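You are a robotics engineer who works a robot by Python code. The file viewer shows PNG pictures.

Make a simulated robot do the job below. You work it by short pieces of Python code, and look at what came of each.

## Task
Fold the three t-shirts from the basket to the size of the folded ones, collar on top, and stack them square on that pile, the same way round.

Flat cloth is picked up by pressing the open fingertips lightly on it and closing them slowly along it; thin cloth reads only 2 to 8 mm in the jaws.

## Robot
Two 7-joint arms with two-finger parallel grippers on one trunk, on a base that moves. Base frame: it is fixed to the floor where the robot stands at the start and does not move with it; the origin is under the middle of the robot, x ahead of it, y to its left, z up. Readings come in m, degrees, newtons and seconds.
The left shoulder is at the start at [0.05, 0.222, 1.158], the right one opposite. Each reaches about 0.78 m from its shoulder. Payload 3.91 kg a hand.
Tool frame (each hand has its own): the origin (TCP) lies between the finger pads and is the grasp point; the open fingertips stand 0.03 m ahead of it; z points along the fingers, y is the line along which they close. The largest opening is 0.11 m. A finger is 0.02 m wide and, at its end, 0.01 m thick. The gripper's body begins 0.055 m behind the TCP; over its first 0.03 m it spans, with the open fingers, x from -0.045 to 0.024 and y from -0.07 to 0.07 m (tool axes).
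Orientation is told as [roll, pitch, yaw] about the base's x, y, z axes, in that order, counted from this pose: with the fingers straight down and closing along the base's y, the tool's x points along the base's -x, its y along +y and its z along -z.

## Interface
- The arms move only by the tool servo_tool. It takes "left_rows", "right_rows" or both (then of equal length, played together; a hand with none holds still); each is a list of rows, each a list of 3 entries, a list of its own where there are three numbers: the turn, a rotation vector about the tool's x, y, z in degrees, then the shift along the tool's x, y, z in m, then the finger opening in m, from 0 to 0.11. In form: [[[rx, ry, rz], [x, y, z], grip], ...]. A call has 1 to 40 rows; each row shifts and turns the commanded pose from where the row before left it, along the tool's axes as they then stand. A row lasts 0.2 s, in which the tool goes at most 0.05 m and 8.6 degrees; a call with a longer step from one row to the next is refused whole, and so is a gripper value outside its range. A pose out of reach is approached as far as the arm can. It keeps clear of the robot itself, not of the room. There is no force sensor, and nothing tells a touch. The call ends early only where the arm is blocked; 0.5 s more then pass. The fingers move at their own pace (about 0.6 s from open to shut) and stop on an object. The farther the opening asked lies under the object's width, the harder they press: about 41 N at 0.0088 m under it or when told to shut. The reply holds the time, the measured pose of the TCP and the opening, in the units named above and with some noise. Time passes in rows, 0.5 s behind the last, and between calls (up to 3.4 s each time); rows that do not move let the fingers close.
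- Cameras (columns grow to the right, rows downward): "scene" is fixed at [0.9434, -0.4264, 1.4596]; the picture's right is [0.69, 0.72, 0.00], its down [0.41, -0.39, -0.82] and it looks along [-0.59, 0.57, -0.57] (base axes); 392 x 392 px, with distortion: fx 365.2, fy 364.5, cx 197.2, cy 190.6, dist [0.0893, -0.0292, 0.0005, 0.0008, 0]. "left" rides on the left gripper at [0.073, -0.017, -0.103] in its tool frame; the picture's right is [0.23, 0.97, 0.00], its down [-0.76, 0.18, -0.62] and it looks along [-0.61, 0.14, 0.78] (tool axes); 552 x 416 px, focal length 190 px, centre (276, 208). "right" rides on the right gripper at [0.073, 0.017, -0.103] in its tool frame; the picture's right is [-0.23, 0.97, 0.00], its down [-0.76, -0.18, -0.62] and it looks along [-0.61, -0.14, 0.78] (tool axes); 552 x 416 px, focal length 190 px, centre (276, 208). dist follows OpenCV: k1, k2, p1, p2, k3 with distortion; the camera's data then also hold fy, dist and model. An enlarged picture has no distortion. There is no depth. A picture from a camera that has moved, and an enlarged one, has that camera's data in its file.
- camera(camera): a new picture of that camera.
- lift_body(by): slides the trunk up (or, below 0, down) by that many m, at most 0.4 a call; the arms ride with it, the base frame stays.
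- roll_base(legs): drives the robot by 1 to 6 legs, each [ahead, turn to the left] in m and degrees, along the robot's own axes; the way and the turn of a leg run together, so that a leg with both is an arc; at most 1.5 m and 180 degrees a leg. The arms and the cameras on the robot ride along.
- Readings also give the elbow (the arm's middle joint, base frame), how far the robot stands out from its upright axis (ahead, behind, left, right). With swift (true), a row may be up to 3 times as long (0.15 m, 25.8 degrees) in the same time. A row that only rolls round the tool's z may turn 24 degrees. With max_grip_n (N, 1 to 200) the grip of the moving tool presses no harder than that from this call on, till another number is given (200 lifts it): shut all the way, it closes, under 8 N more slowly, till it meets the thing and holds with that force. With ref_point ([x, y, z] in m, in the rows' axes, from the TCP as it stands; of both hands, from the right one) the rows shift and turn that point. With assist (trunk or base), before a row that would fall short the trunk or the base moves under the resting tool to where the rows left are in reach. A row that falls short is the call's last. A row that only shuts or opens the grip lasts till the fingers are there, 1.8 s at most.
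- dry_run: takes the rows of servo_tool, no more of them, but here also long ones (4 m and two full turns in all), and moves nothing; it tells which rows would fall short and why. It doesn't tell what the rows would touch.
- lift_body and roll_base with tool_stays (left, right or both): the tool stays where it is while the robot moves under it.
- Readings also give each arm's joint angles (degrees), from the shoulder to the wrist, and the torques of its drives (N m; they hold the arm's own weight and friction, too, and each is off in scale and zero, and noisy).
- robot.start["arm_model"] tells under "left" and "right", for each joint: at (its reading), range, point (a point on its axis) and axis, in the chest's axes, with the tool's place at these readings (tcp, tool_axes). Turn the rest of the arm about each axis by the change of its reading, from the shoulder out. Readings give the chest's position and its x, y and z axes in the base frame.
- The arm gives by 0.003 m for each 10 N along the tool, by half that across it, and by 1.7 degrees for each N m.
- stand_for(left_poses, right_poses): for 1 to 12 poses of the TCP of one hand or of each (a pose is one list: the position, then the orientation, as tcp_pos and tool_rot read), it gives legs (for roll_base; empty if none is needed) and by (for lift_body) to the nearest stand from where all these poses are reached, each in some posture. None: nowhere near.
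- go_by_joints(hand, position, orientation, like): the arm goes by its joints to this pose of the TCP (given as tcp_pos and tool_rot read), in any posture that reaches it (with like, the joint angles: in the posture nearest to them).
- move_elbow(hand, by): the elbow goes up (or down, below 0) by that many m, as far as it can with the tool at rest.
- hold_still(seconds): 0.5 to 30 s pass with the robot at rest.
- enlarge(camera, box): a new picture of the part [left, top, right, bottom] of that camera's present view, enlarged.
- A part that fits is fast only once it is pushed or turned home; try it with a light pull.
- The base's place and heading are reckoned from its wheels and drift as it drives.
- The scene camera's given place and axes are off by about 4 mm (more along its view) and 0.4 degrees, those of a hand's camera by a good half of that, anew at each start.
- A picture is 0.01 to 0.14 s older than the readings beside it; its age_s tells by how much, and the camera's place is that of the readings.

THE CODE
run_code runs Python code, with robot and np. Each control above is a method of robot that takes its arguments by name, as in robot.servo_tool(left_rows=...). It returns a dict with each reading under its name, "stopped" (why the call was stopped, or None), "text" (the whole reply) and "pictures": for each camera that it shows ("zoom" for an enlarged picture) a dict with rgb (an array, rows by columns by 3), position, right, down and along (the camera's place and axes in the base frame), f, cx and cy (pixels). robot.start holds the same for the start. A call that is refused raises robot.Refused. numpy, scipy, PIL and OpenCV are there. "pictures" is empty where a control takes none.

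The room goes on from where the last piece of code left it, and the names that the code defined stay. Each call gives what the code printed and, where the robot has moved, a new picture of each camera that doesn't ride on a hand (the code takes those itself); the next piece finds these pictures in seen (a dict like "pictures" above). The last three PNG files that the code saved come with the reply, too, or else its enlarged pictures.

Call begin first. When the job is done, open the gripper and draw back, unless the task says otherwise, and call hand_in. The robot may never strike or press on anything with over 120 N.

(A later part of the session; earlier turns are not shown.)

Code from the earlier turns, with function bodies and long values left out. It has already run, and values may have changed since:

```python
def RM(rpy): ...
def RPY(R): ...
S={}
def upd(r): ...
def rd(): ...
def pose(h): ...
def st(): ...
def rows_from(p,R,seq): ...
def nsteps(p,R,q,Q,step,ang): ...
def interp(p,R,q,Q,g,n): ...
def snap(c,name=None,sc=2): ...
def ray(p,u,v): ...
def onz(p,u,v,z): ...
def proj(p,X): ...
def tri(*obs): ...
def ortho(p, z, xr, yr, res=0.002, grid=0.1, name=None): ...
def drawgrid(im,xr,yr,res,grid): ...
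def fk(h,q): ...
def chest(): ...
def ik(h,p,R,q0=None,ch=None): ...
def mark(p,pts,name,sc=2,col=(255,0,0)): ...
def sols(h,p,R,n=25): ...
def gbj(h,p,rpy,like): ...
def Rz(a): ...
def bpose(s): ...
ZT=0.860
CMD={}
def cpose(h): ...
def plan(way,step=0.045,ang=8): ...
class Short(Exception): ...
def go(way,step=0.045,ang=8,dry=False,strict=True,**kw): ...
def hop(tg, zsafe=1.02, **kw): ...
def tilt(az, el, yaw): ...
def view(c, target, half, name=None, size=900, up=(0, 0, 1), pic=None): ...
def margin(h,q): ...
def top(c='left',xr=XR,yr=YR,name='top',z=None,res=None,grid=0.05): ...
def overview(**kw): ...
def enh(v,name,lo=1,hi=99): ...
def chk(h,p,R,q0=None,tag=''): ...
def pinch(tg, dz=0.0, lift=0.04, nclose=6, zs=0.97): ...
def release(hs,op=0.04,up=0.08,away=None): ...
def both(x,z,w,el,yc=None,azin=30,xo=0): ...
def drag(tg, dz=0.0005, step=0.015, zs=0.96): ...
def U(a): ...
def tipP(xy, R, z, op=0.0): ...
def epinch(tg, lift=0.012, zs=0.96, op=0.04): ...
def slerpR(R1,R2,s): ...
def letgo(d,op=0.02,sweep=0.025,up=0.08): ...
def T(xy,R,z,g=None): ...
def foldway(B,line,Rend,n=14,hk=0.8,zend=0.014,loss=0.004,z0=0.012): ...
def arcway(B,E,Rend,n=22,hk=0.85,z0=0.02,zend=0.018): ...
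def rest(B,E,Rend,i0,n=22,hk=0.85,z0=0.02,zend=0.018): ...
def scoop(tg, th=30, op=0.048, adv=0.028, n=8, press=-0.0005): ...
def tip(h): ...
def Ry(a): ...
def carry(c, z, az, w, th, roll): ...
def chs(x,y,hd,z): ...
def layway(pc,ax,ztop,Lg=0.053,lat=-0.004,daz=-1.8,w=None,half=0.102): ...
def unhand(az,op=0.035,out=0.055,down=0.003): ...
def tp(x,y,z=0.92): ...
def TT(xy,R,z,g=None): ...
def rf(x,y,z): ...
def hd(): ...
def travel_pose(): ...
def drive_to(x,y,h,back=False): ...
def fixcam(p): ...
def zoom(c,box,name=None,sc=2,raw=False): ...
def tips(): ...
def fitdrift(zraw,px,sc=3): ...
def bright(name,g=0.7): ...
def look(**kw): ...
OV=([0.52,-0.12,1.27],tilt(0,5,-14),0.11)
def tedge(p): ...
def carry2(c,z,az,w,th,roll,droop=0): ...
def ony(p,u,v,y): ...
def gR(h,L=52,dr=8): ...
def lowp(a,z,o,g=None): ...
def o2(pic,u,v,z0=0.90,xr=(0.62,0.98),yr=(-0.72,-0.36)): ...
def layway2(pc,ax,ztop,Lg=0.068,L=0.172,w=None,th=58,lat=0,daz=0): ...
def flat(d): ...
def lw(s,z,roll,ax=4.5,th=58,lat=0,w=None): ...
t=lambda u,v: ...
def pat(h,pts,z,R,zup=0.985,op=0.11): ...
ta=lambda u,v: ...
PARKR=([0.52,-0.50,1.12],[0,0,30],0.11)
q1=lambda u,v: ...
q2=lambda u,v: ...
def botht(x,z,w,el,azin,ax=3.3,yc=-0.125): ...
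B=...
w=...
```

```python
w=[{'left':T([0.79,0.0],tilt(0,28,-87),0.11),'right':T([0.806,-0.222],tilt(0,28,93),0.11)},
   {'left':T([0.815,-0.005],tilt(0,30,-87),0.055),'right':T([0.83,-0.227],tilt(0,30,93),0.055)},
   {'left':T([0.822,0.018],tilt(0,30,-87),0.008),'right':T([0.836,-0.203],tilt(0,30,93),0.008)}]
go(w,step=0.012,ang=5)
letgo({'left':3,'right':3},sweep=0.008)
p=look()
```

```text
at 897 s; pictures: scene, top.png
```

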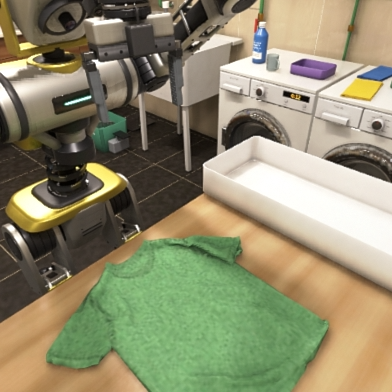

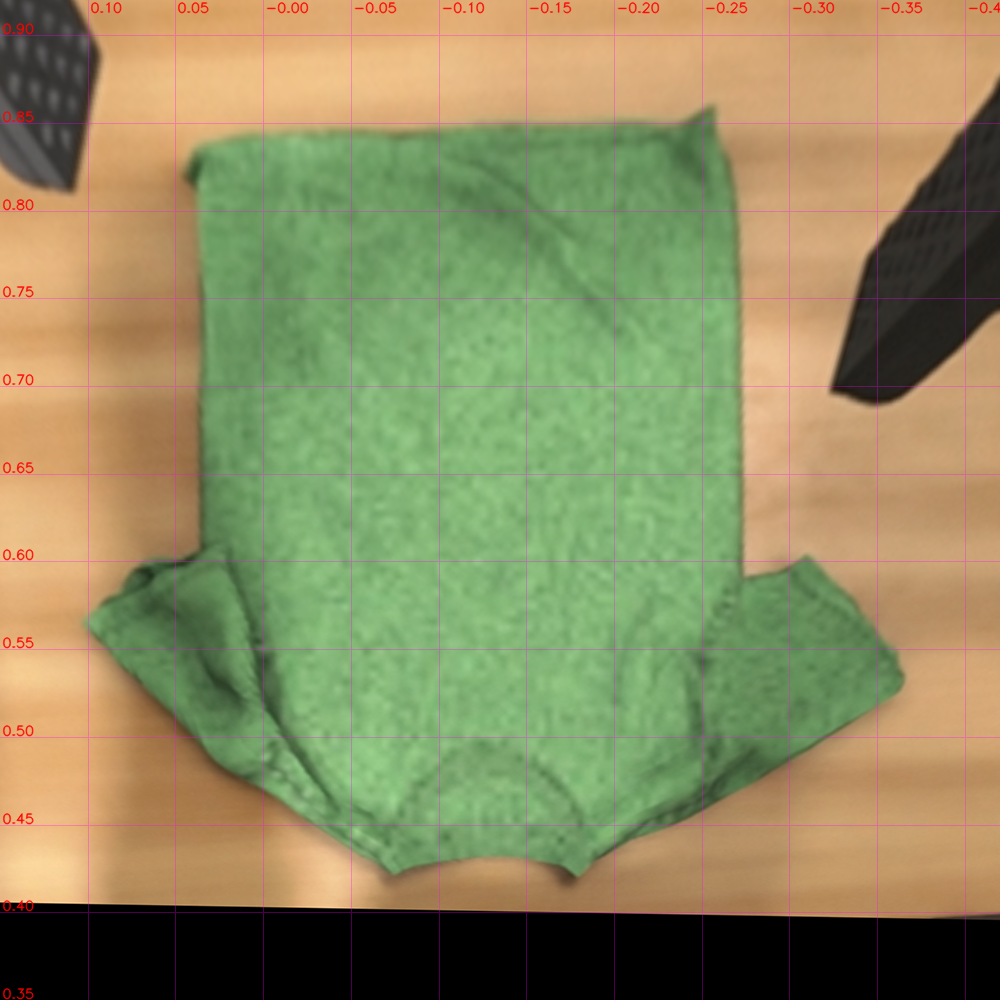

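```python
hop({'left':([0.50,0.03,1.04],[0,0,-10],0.11)},zsafe=1.03)
pl=top('left',xr=(0.41,0.63),yr=(-0.10,0.12),name='tl',z=ZT+0.01)
c=view('scene',[0.82,-0.08,0.865],0.13,'sc')
hop({'right':([0.80,-0.29,0.97],tilt(50,40,100),0.11)},zsafe=1.03)
vh=view('right',[0.83,-0.24,0.865],0.07,'vh'); st()
```

```text
t 902.4 base [0.1959, -0.1136, 3.0] chest [0.1977, -0.1123, 1.1986] stopped None
  left [0.494, 0.0297, 1.04] [-0.2, -0.2, -10.1] 0.1098 J [107.7, 42.6, -101.1, 132.1, 100.2, -82.0, 74.2] elb [0.4455, 0.3114, 1.267]
  right [0.7988, -0.2928, 0.9693] [-32.9, -24.6, 107.0] 0.1101 J [64.6, 47.4, -66.3, 80.9, 86.2, -53.4, -71.2] elb [0.4696, -0.5273, 1.1168]
at 902 s; pictures: scene, tl.png, sc.png, vh.png
```

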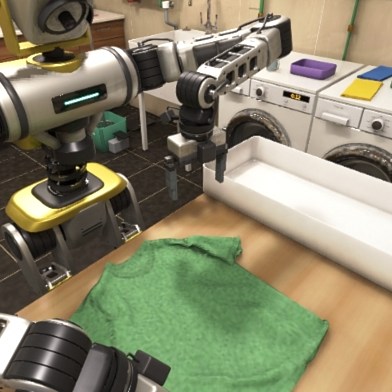

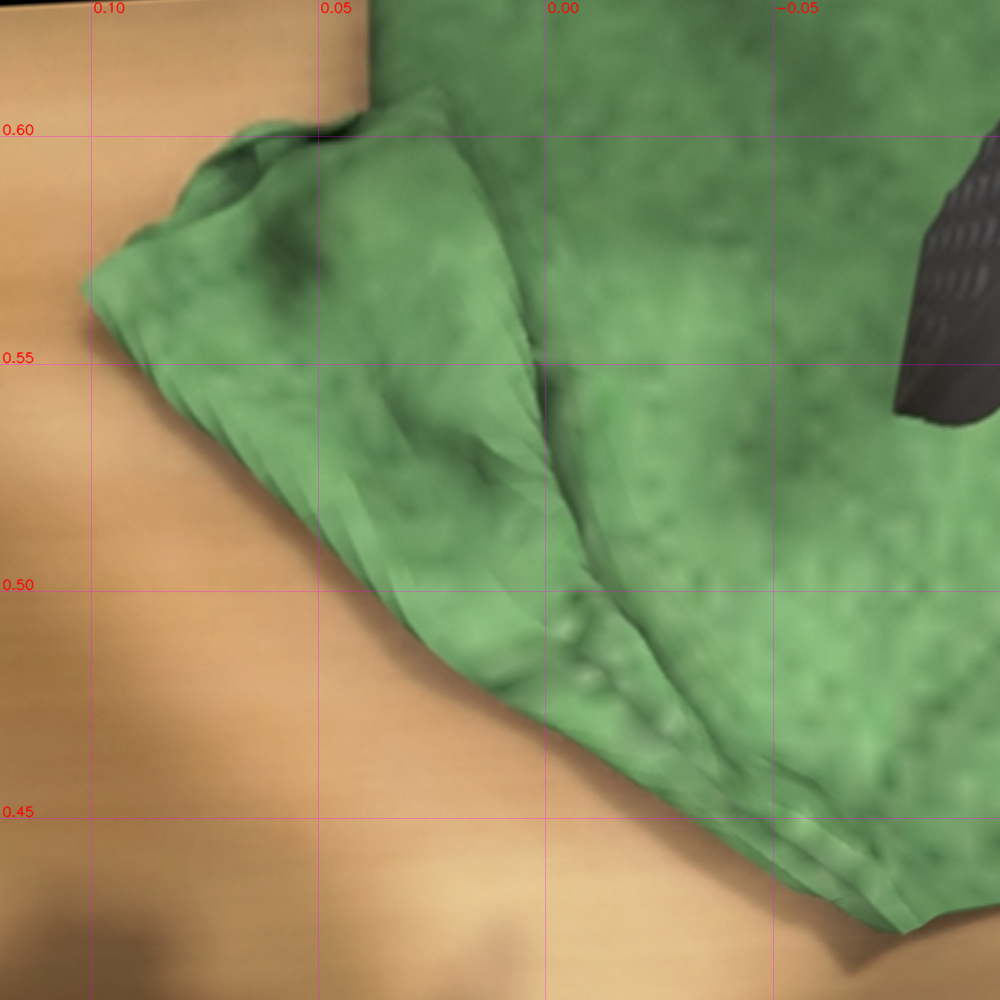

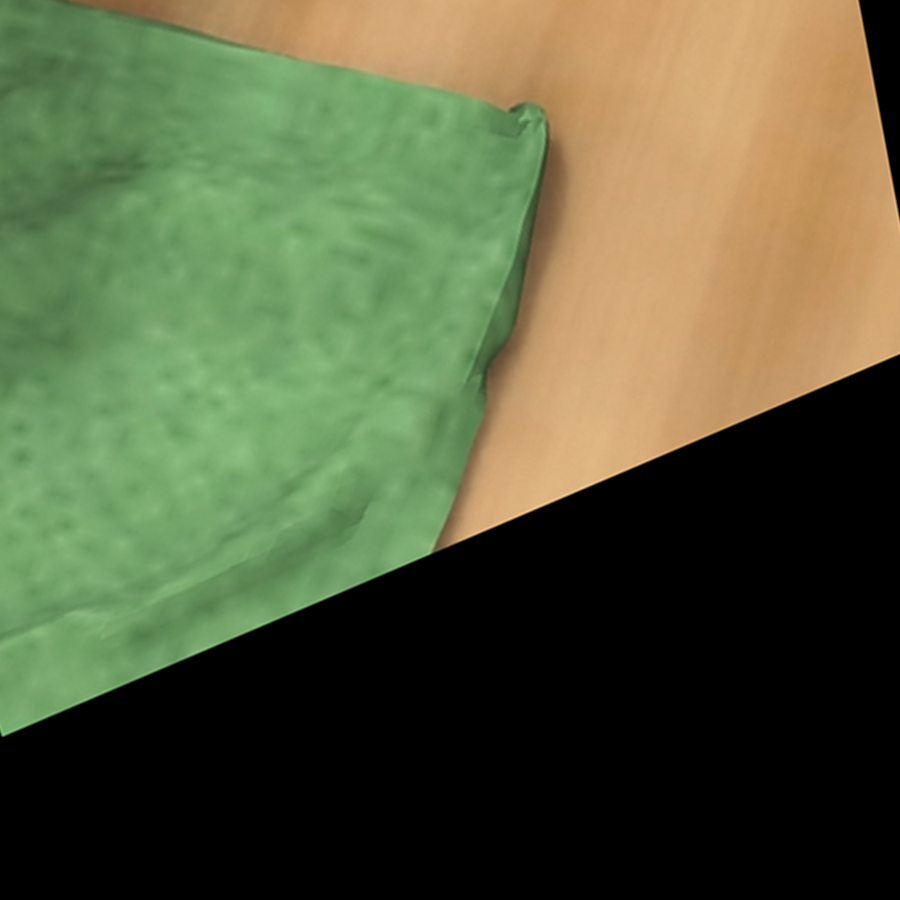

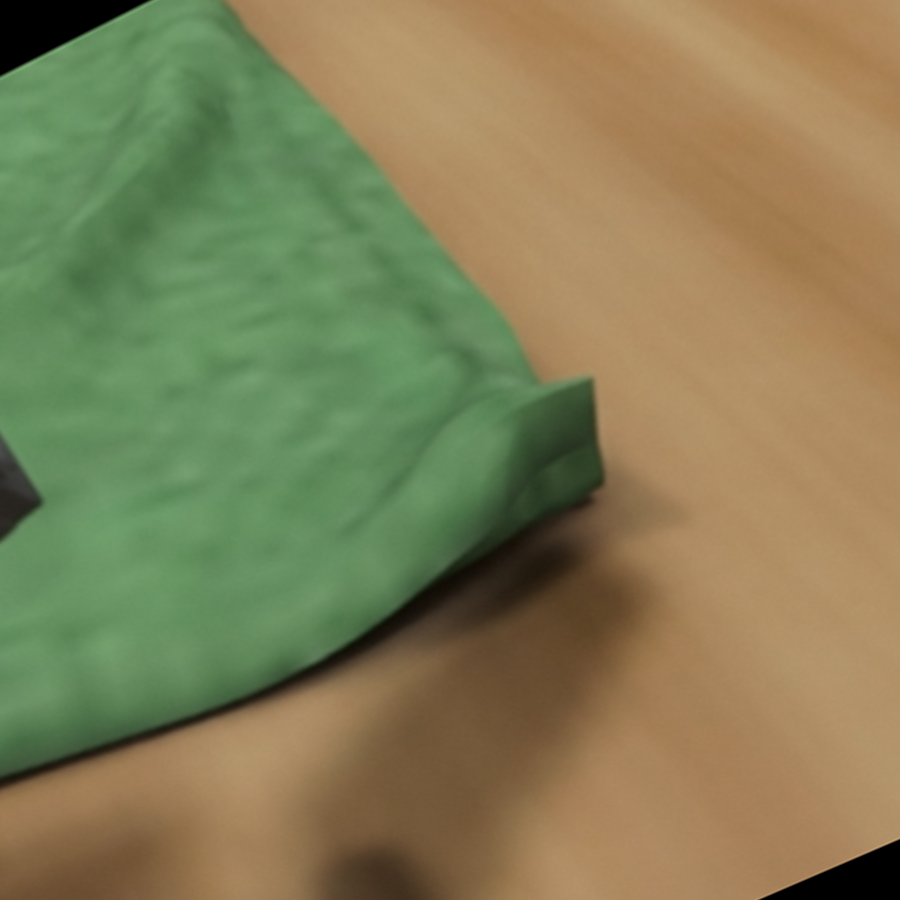

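```python
hop({'right':([0.66,-0.27,1.08],tilt(30,15,60),0.11)},zsafe=1.06)
hop({'right':PARKR},zsafe=1.08)
pinch({'left':(0.565,0.036,RM([0,0,-15]),0.03,0.0055)},lift=0.02,zs=1.0)
go([{'left':T([0.548,0.068],RM([0,0,-5]),0.02)},{'left':T([0.546,0.072],RM([0,0,-5]),0.009)}],step=0.008)
release(['left'],op=0.025,up=0.08)
hop({'left':([0.50,0.03,1.04],[0,0,-10],0.11)},zsafe=1.03)
pl=top('left',xr=(0.41,0.63),yr=(-0.08,0.14),name='tl',z=ZT+0.01)
```

```text
{'left': (0.0, [0.5667, 0.0352, 0.9173])}
at 917 s; pictures: scene, tl.png
```

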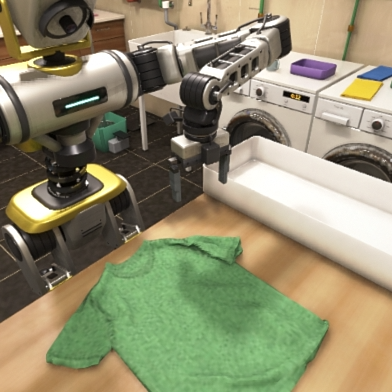

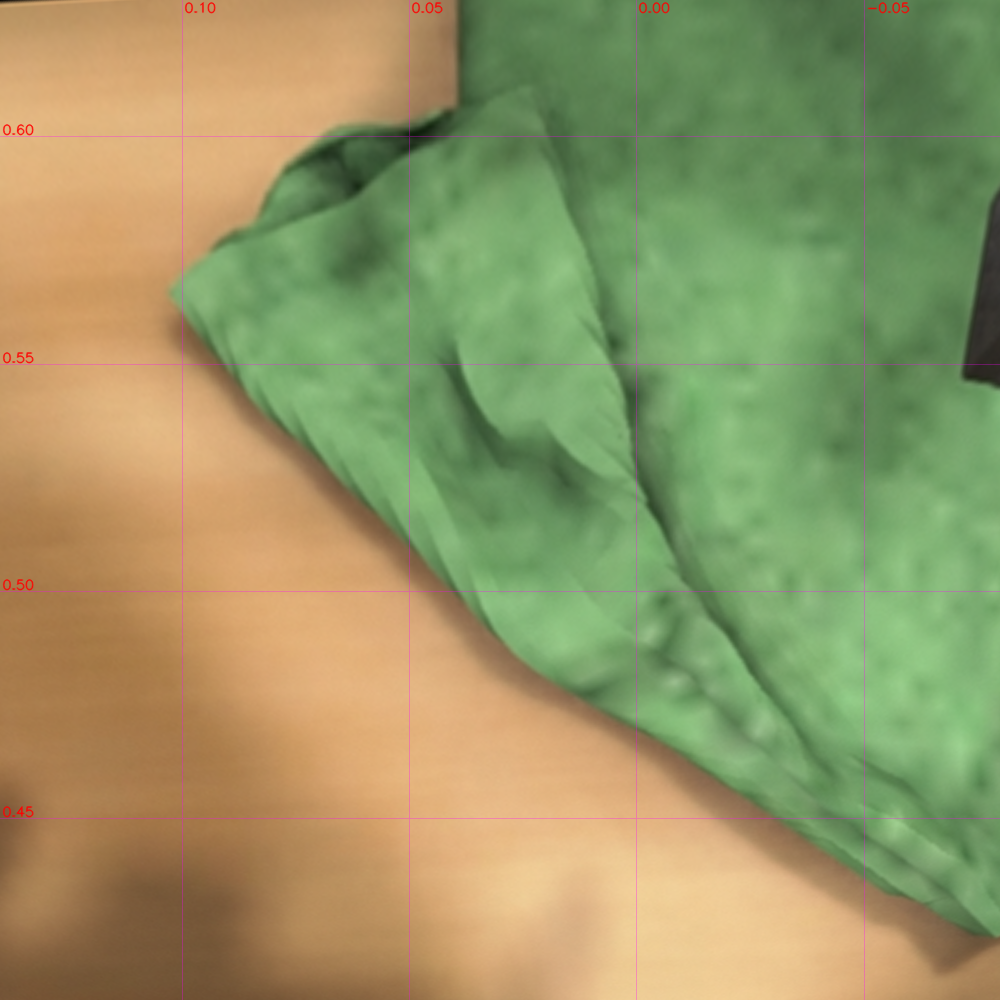

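```python
B=epinch({'left':((0.583,0.015),105,RM([0,0,15]),0.018,0.004)},lift=0.02,zs=1.0,op=0.034)
a=view('left',tip('left')-[0,0,0.01],0.05,'vl')
```

```text
{'left': 0.0025}
at 922 s; pictures: scene, vl.png
```

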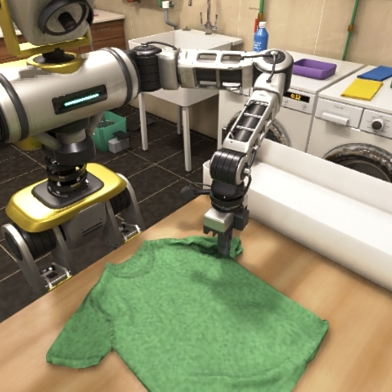

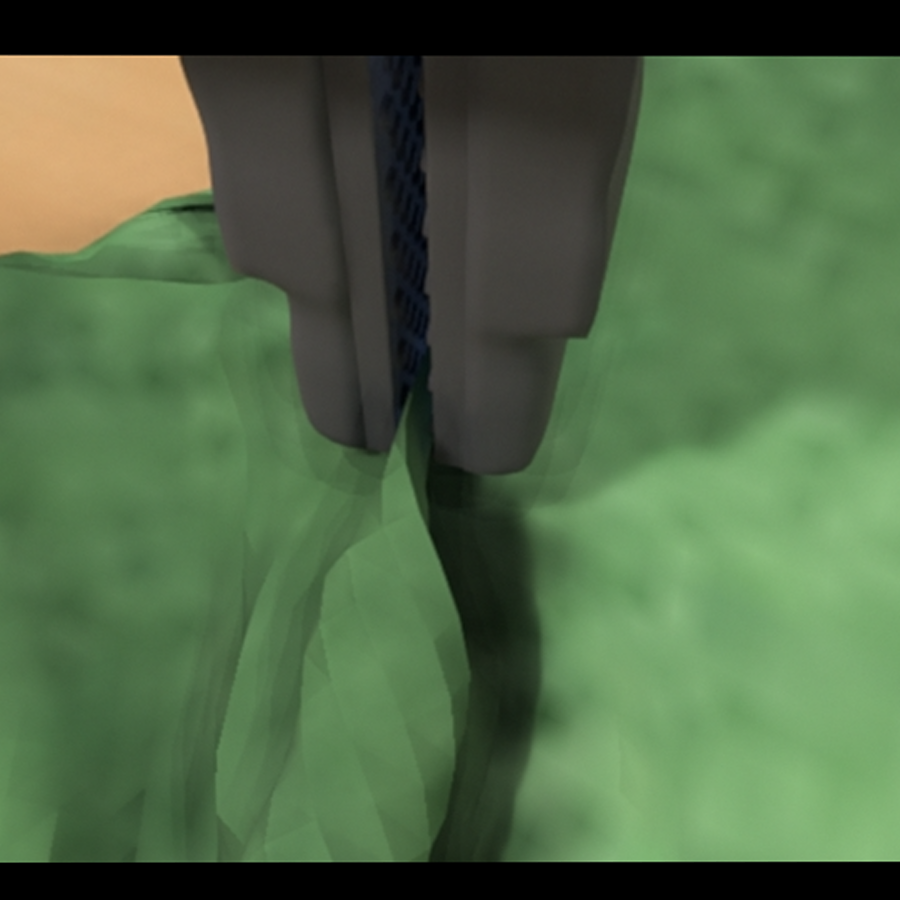

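```python
go([{'left':T([0.556,0.068],RM([0,0,35]),0.025)},{'left':T([0.545,0.083],RM([0,0,45]),0.012)}],step=0.008,ang=5)
release(['left'],op=0.028,up=0.08)
p=look()
```

```text
at 929 s; pictures: scene, top.png
```

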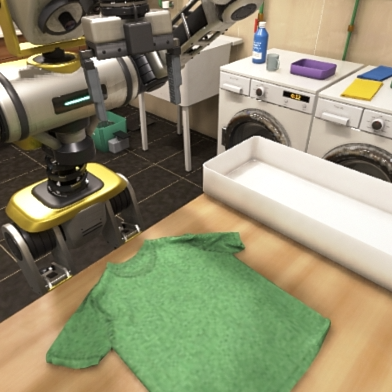

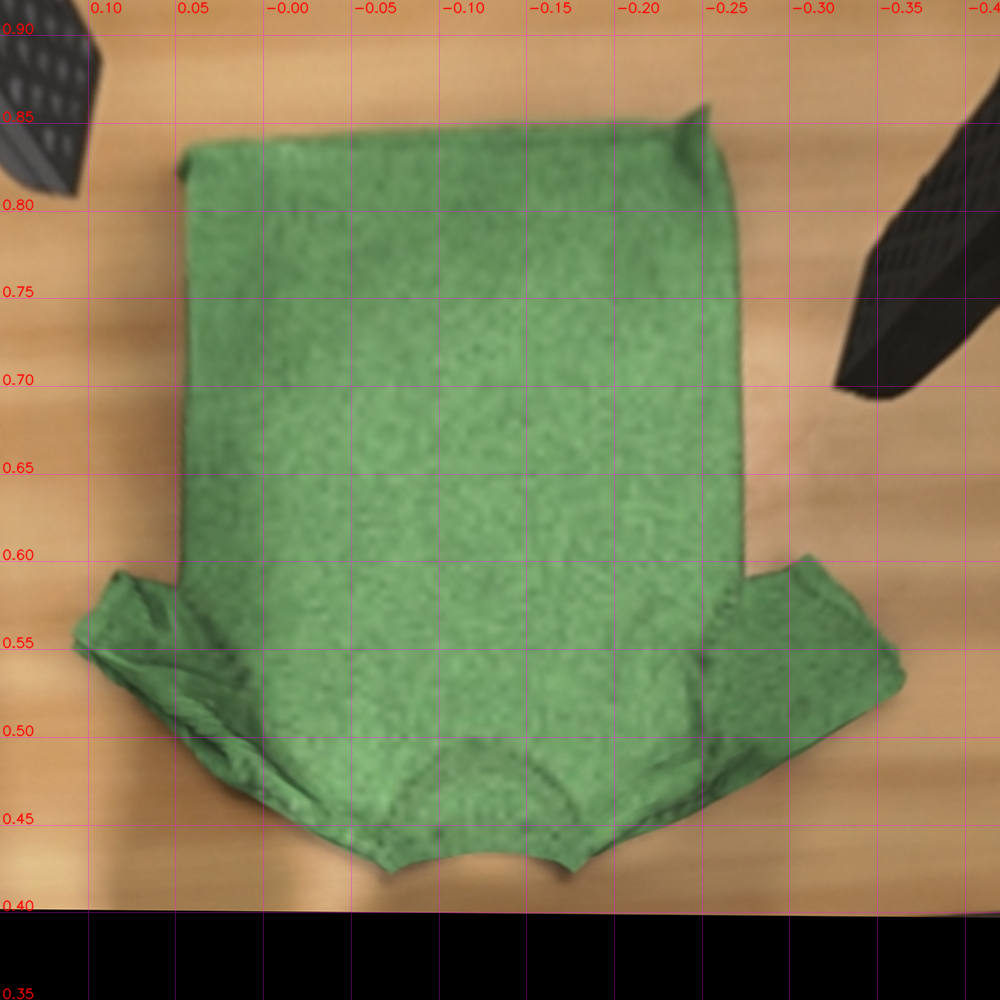

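```python
hop({'left':([0.58,0.02,1.10],[0,0,0],0.06)},zsafe=1.1)
r=upd(robot.roll_base(legs=[[0,-19]])); CMD.clear(); st()
axp=lambda x,lat:np.array([x,-0.124+(x-0.45)*0.035+lat,0])
TG={'right':((0.547,-0.3555),129,tilt(39,10,39),0.024,0.001),'left':((0.822,-0.263),92,tilt(2,25,2),0.022,0.001)}
RE={'right':tilt(0,10,-30),'left':tilt(-50,35,0)}
def prefold(TG,line,RE,**kw):
    B={h:np.array([*t[0],0])+U(t[1])*(t[3]-0.002) for h,t in TG.items()}
    w=[{h:T(B[h],t[2],0.06) for h,t in TG.items()},{h:T(B[h],t[2],0.001) for h,t in TG.items()}]
    f=foldway(B,line,RE,**kw)
    return w+[{h:(f[i][h][0],slerpR(TG[h][2],RE[h],(i+1)/len(f))) for h in TG} for i in (3,6,9,13)]
KW=dict(loss={'right':0.008,'left':-0.008},hk={'right':0.7,'left':0.8})
LINE=(axp(0.45,-0.086),2.0)
go(prefold(TG,LINE,RE,**KW),step=1,ang=90,dry=True)
```

```text
t 932.9 base [0.1919, -0.1114, -15.7] chest [0.1972, -0.1127, 1.199] stopped None
  left [0.602, -0.1114, 1.1007] [-0.1, -0.2, -18.9] 0.0597 J [108.1, 35.8, -93.6, 109.6, 105.9, -91.5, 70.3] elb [0.5786, 0.1748, 1.2748]
  right [0.376, -0.5831, 1.1197] [0.0, 0.3, 11.3] 0.1101 J [86.1, 92.3, -62.8, 119.4, 102.1, -110.3, 2.4] elb [0.1115, -0.6274, 1.2106]
every row is in reach (rows 6)
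at 933 s; pictures: scene
```

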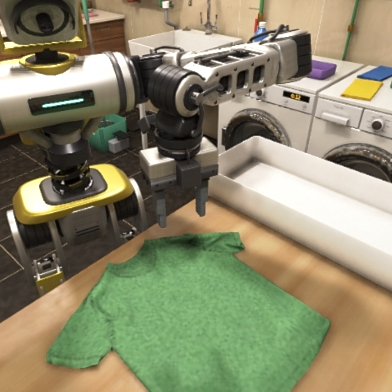

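```python
hop({'right':T([0.54,-0.345],tilt(39,10,39),0.12,0.06),'left':T([0.80,-0.235],tilt(2,25,2),0.12,0.06)},zsafe=1.03)
pr=top('right',xr=(0.47,0.65),yr=(-0.41,-0.23),name='tr',z=ZT+0.005,grid=0.02)
pl=top('left',xr=(0.72,0.90),yr=(-0.33,-0.15),name='tl',z=ZT+0.005,grid=0.02)
```

```text
at 935 s; pictures: scene, tr.png, tl.png
```

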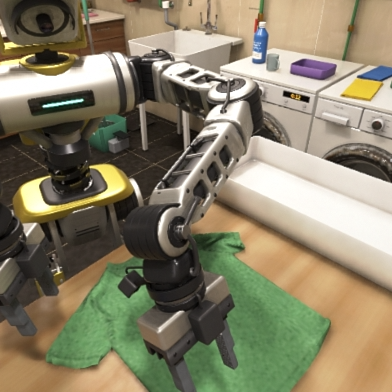

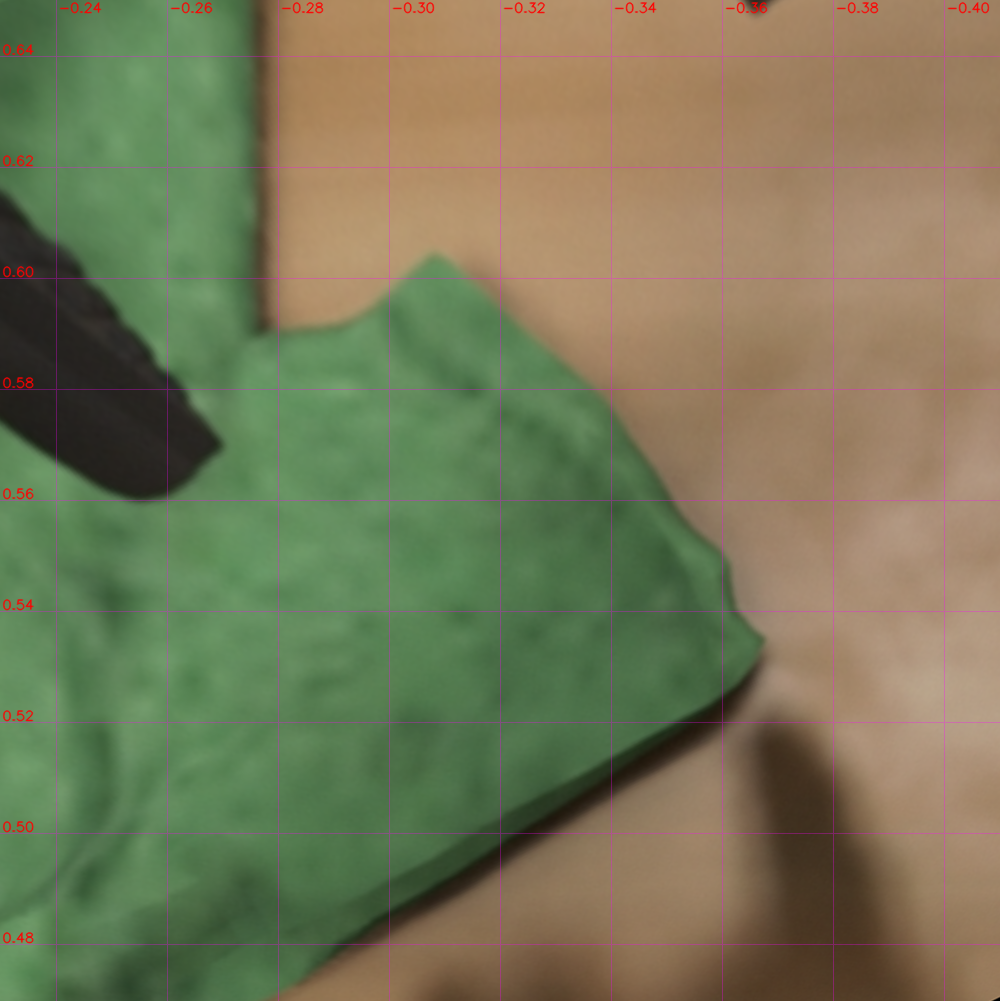

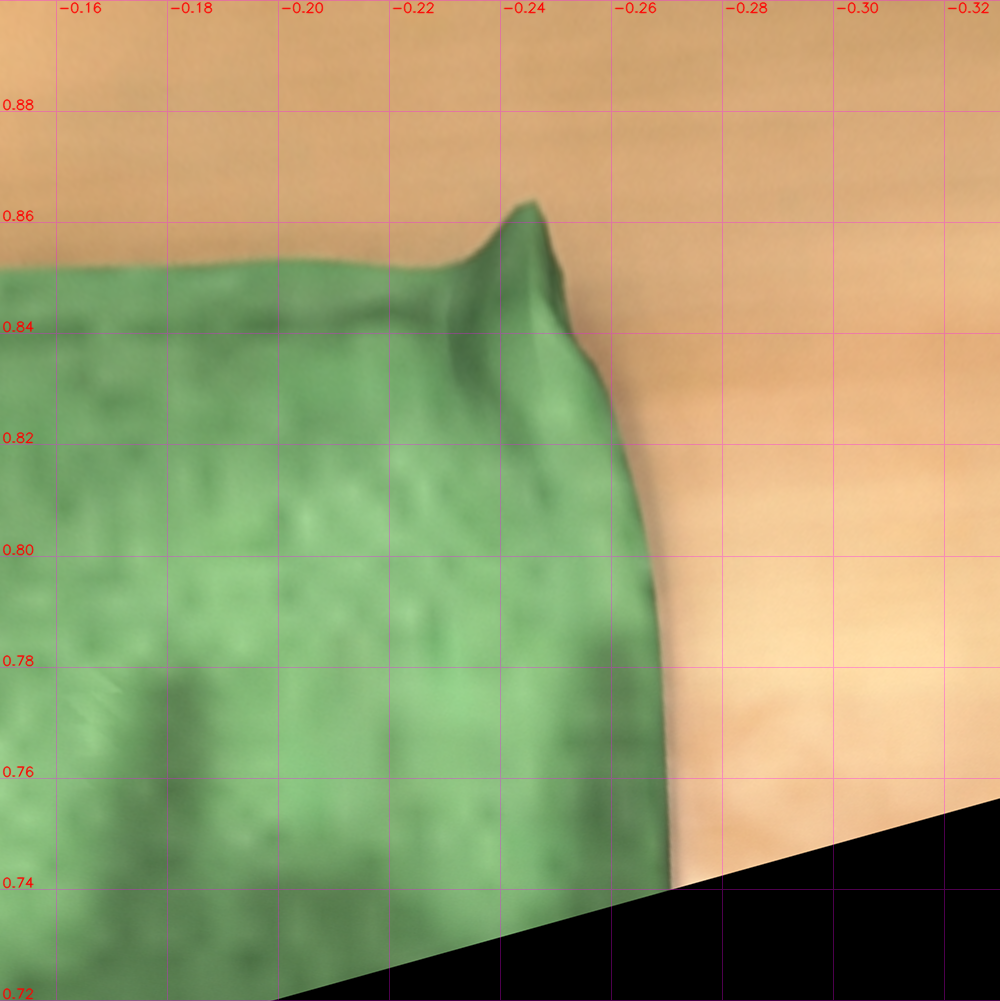

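```python
TG={'right':((0.546,-0.359),125,tilt(35,10,35),0.024,0.001),'left':((0.827,-0.260),92,tilt(2,25,2),0.021,0.0005)}
B=epinch(TG,lift=0.012,zs=0.96)
assert min(S['left_grip_width'],S['right_grip_width'])>0.0012
f=foldway(B,LINE,RE,**KW)
go(f,step=0.03,ang=7); st()
c=view('scene',[0.62,-0.14,0.87],0.26,'sc')
```

```text
{'right': 0.0022, 'left': 0.0023}
t 943.1 base [0.1919, -0.1115, -15.7] chest [0.197, -0.1139, 1.1991] stopped None
  left [0.8107, -0.1306, 0.9095] [-28.0, -22.1, 5.3] 0.0022 J [81.3, 36.8, -102.3, 79.7, 76.0, -37.4, 65.8] elb [0.5876, 0.1798, 1.157]
  right [0.5187, -0.0809, 0.9064] [5.0, -8.5, -30.2] 0.0022 J [61.4, -5.3, -87.7, 98.7, 52.4, -97.8, 114.1] elb [0.4492, -0.3647, 1.0596]
at 943 s; pictures: scene, sc.png
```

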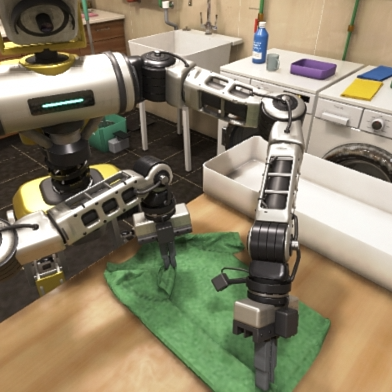

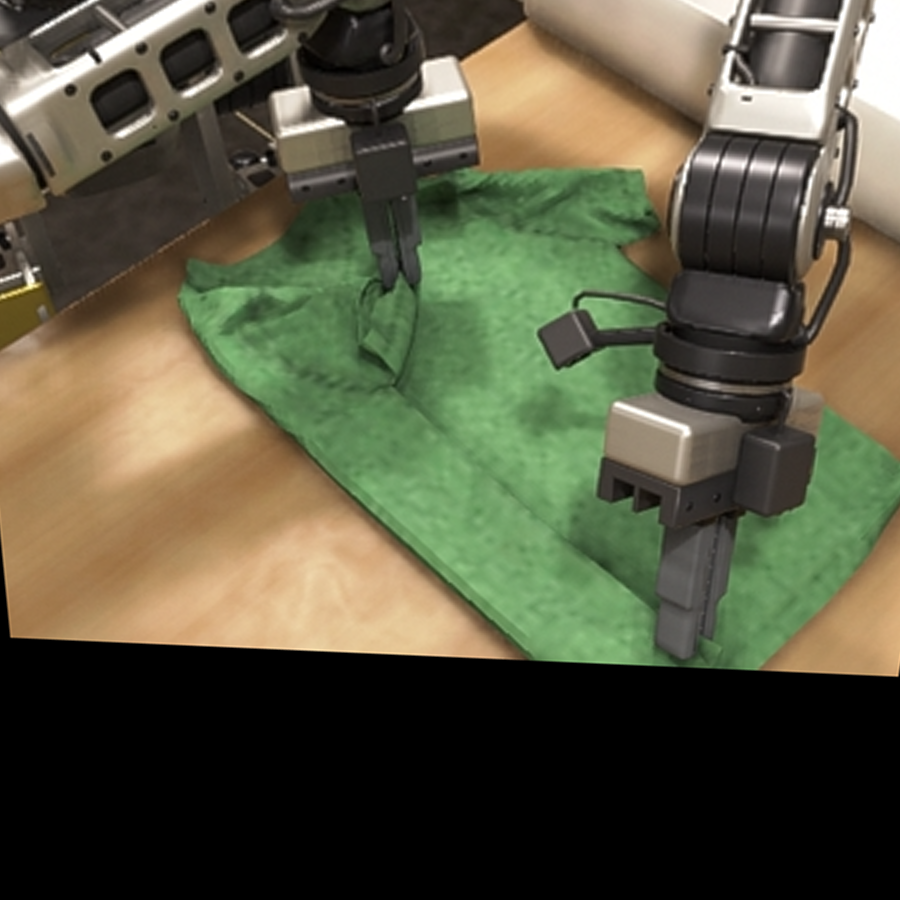

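```python
letgo({'right':58,'left':92},sweep=0.010)
hop({'right':([0.42,-0.45,1.10],[0,0,15],0.11),'left':([0.60,-0.05,1.12],[0,0,-20],0.11)},zsafe=1.0)
r=upd(robot.roll_base(legs=[[0,19]])); CMD.clear(); st()
hop({'right':PARKR},zsafe=1.0)
p=look()
```

```text
t 950.2 base [0.2006, -0.1116, 3.2] chest [0.1968, -0.1128, 1.2012] stopped None
  left [0.5538, 0.0781, 1.1174] [0.1, 0.1, -1.2] 0.1101 J [114.3, 47.9, -96.7, 117.2, 109.6, -93.0, 64.3] elb [0.4162, 0.3308, 1.288]
  right [0.519, -0.3576, 1.1014] [0.1, 0.1, 33.8] 0.11 J [87.1, 70.8, -65.2, 131.5, 104.3, -107.1, 32.0] elb [0.3902, -0.5994, 1.203]
at 954 s; pictures: scene, top.png
```

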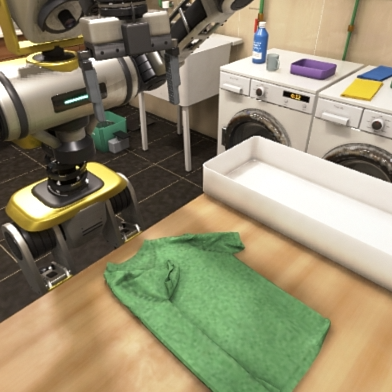

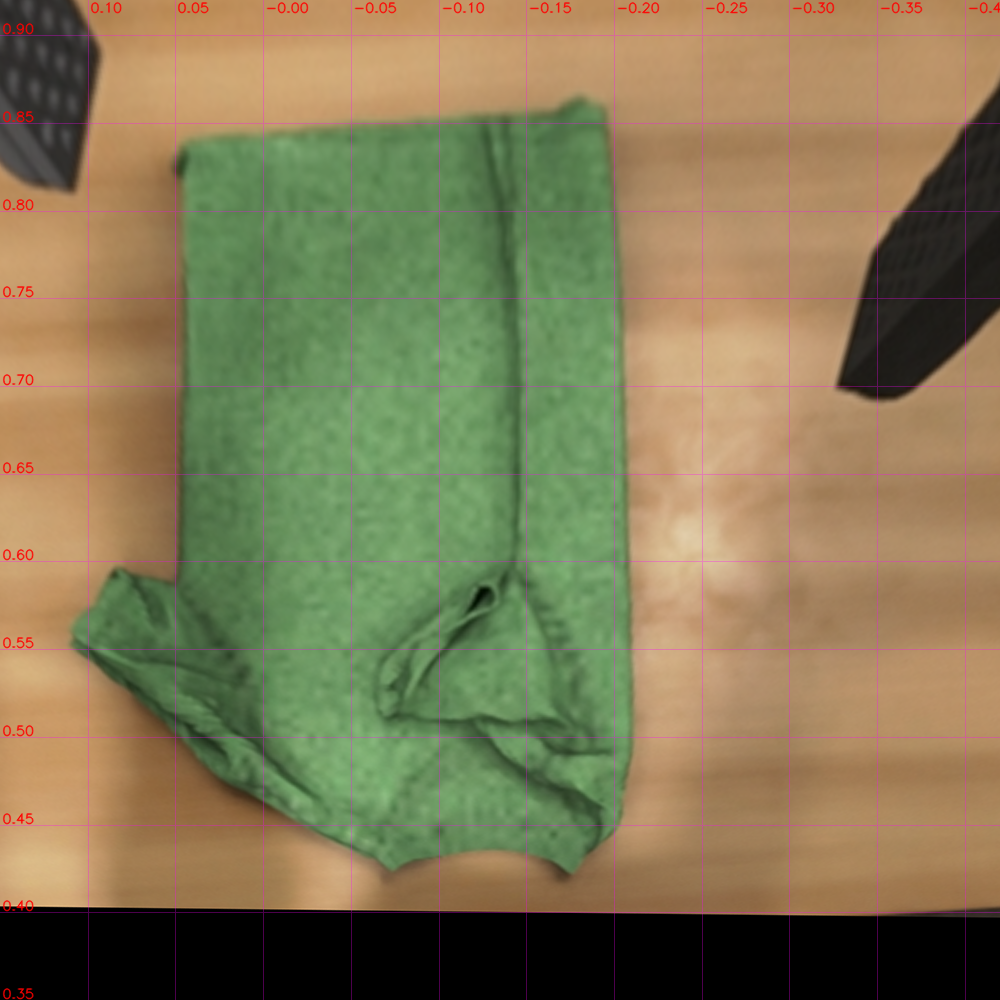

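```python
hop({'left':([0.50,0.12,1.12],[0,0,-20],0.11)},zsafe=1.1)
drag({'right':((0.532,-0.130),(0.578,-0.070),RM([0,0,52]),0.025)},dz=0.009,step=0.012,zs=1.0)
go({'right':([0.53,-0.12,1.03],[0,0,20],0.11)})
pr=top('right',xr=(0.41,0.63),yr=(-0.23,-0.01),name='tr',z=ZT+0.008)
c=view('scene',[0.53,-0.02,0.87],0.13,'sc')
```

```text
at 964 s; pictures: scene, tr.png, sc.png
```

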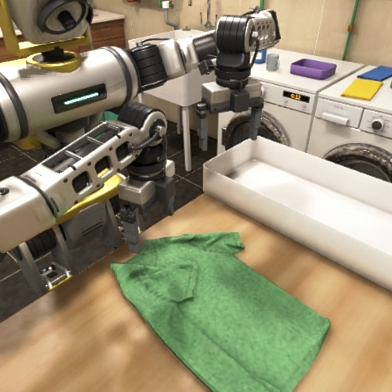

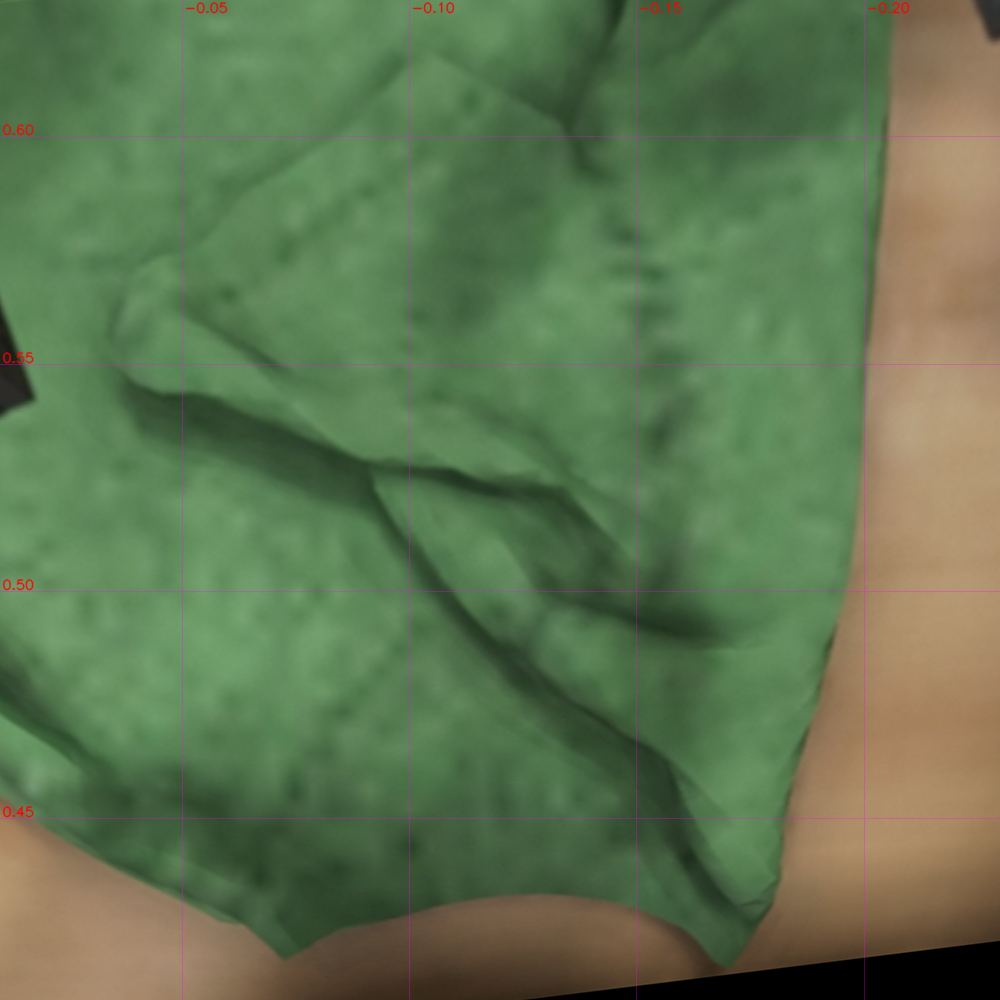

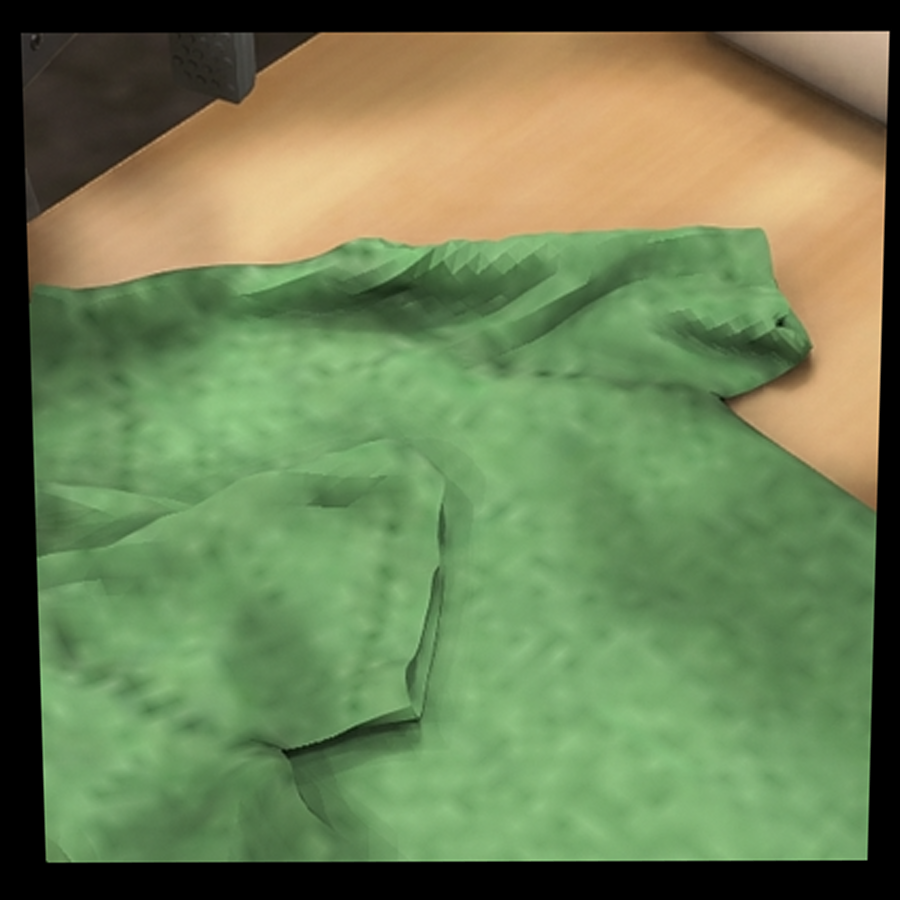

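```python
drag({'right':((0.497,-0.160),(0.487,-0.186),RM([0,0,80]),0.02)},dz=0.006,step=0.008,zs=0.98)
go({'right':([0.53,-0.12,1.03],[0,0,20],0.11)})
pr=top('right',xr=(0.41,0.63),yr=(-0.23,-0.01),name='tr',z=ZT+0.008)
```

```text
at 972 s; pictures: scene, tr.png
```

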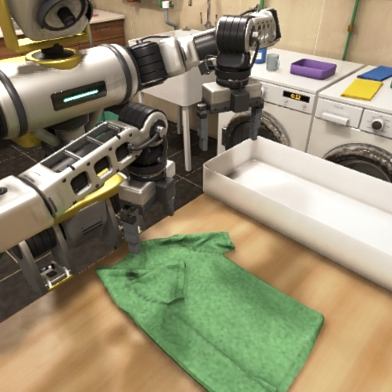

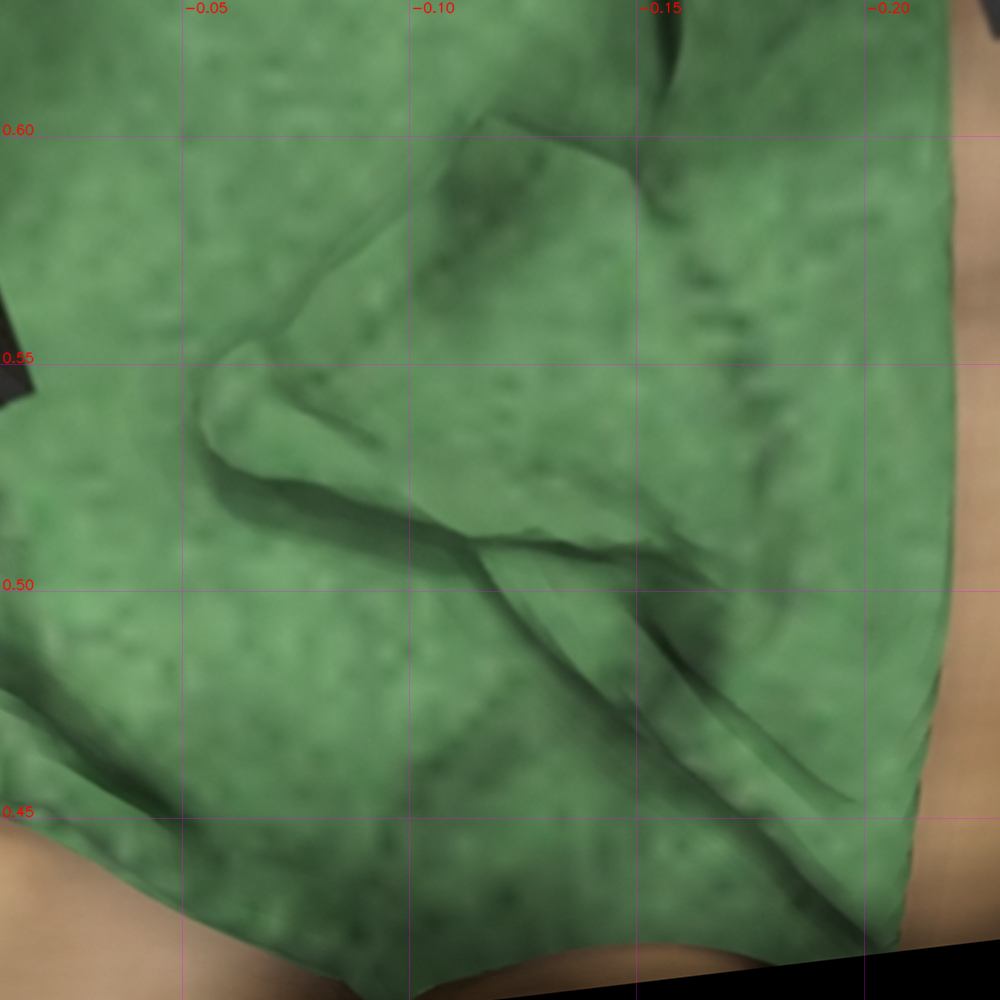

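```python
hop({'right':PARKR},zsafe=1.03)
OVn=([0.49,-0.12,1.27],OV[1],0.11)
hop({'left':OVn},zsafe=1.1)
p=top('left',xr=(0.37,0.89),yr=(-0.36,0.16))
```

```text
at 976 s; pictures: scene, top.png
```

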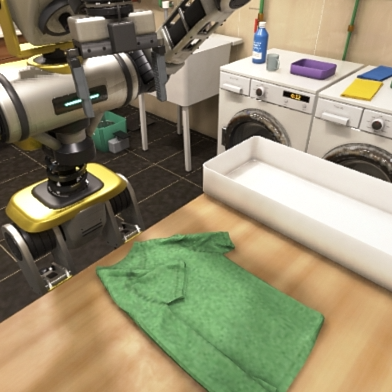

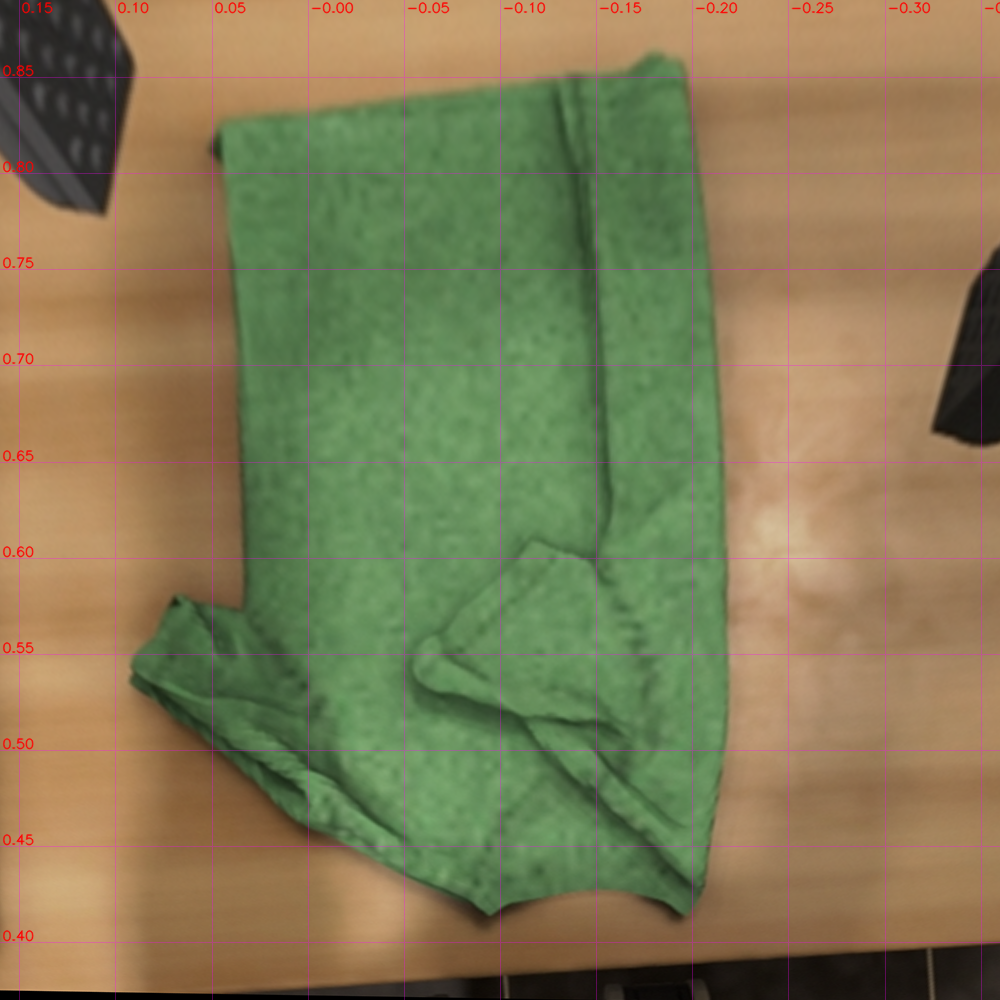

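```python
hop({'left':([0.50,0.12,1.12],[0,0,-20],0.11)},zsafe=1.1)
B=epinch({'right':((0.482,-0.143),-46,RM([0,0,44]),0.016,0.0045)},lift=0.022,zs=1.0,op=0.032)
b=view('right',tip('right')-[0,0,0.01],0.05,'vr'); print(B)
```

```text
{'right': 0.0024}
{'right': array([ 0.4917, -0.1531,  0.    ])}
at 985 s; pictures: scene, vr.png
```

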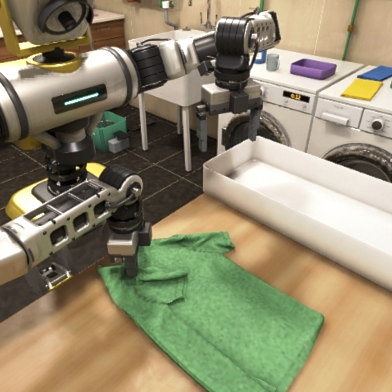

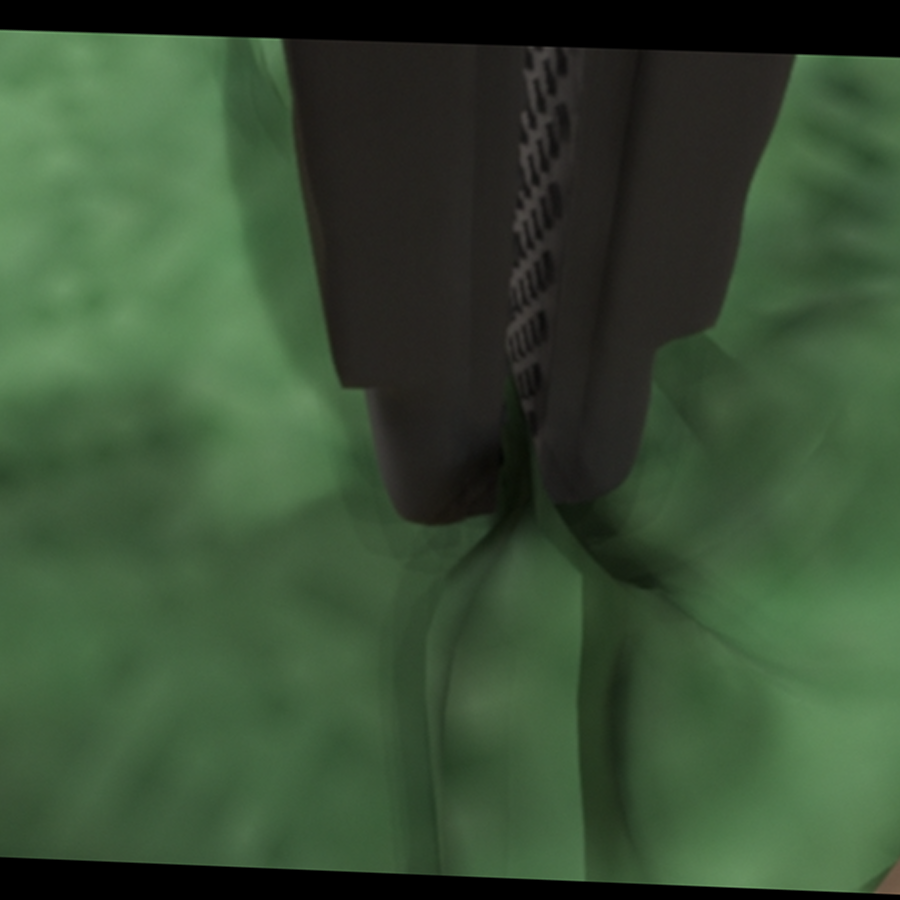

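```python
go([{'right':T([0.482,-0.172],RM([0,0,50]),0.032)},{'right':T([0.474,-0.192],RM([0,0,58]),0.026)},{'right':T([0.474,-0.186],RM([0,0,58]),0.010)}],step=0.007,ang=5)
letgo({'right':148},op=0.016,sweep=0.002)
hop({'right':PARKR},zsafe=1.03)
hop({'left':OVn},zsafe=1.1)
p=top('left',xr=(0.37,0.89),yr=(-0.36,0.16))
```

```text
at 994 s; pictures: scene, top.png
```

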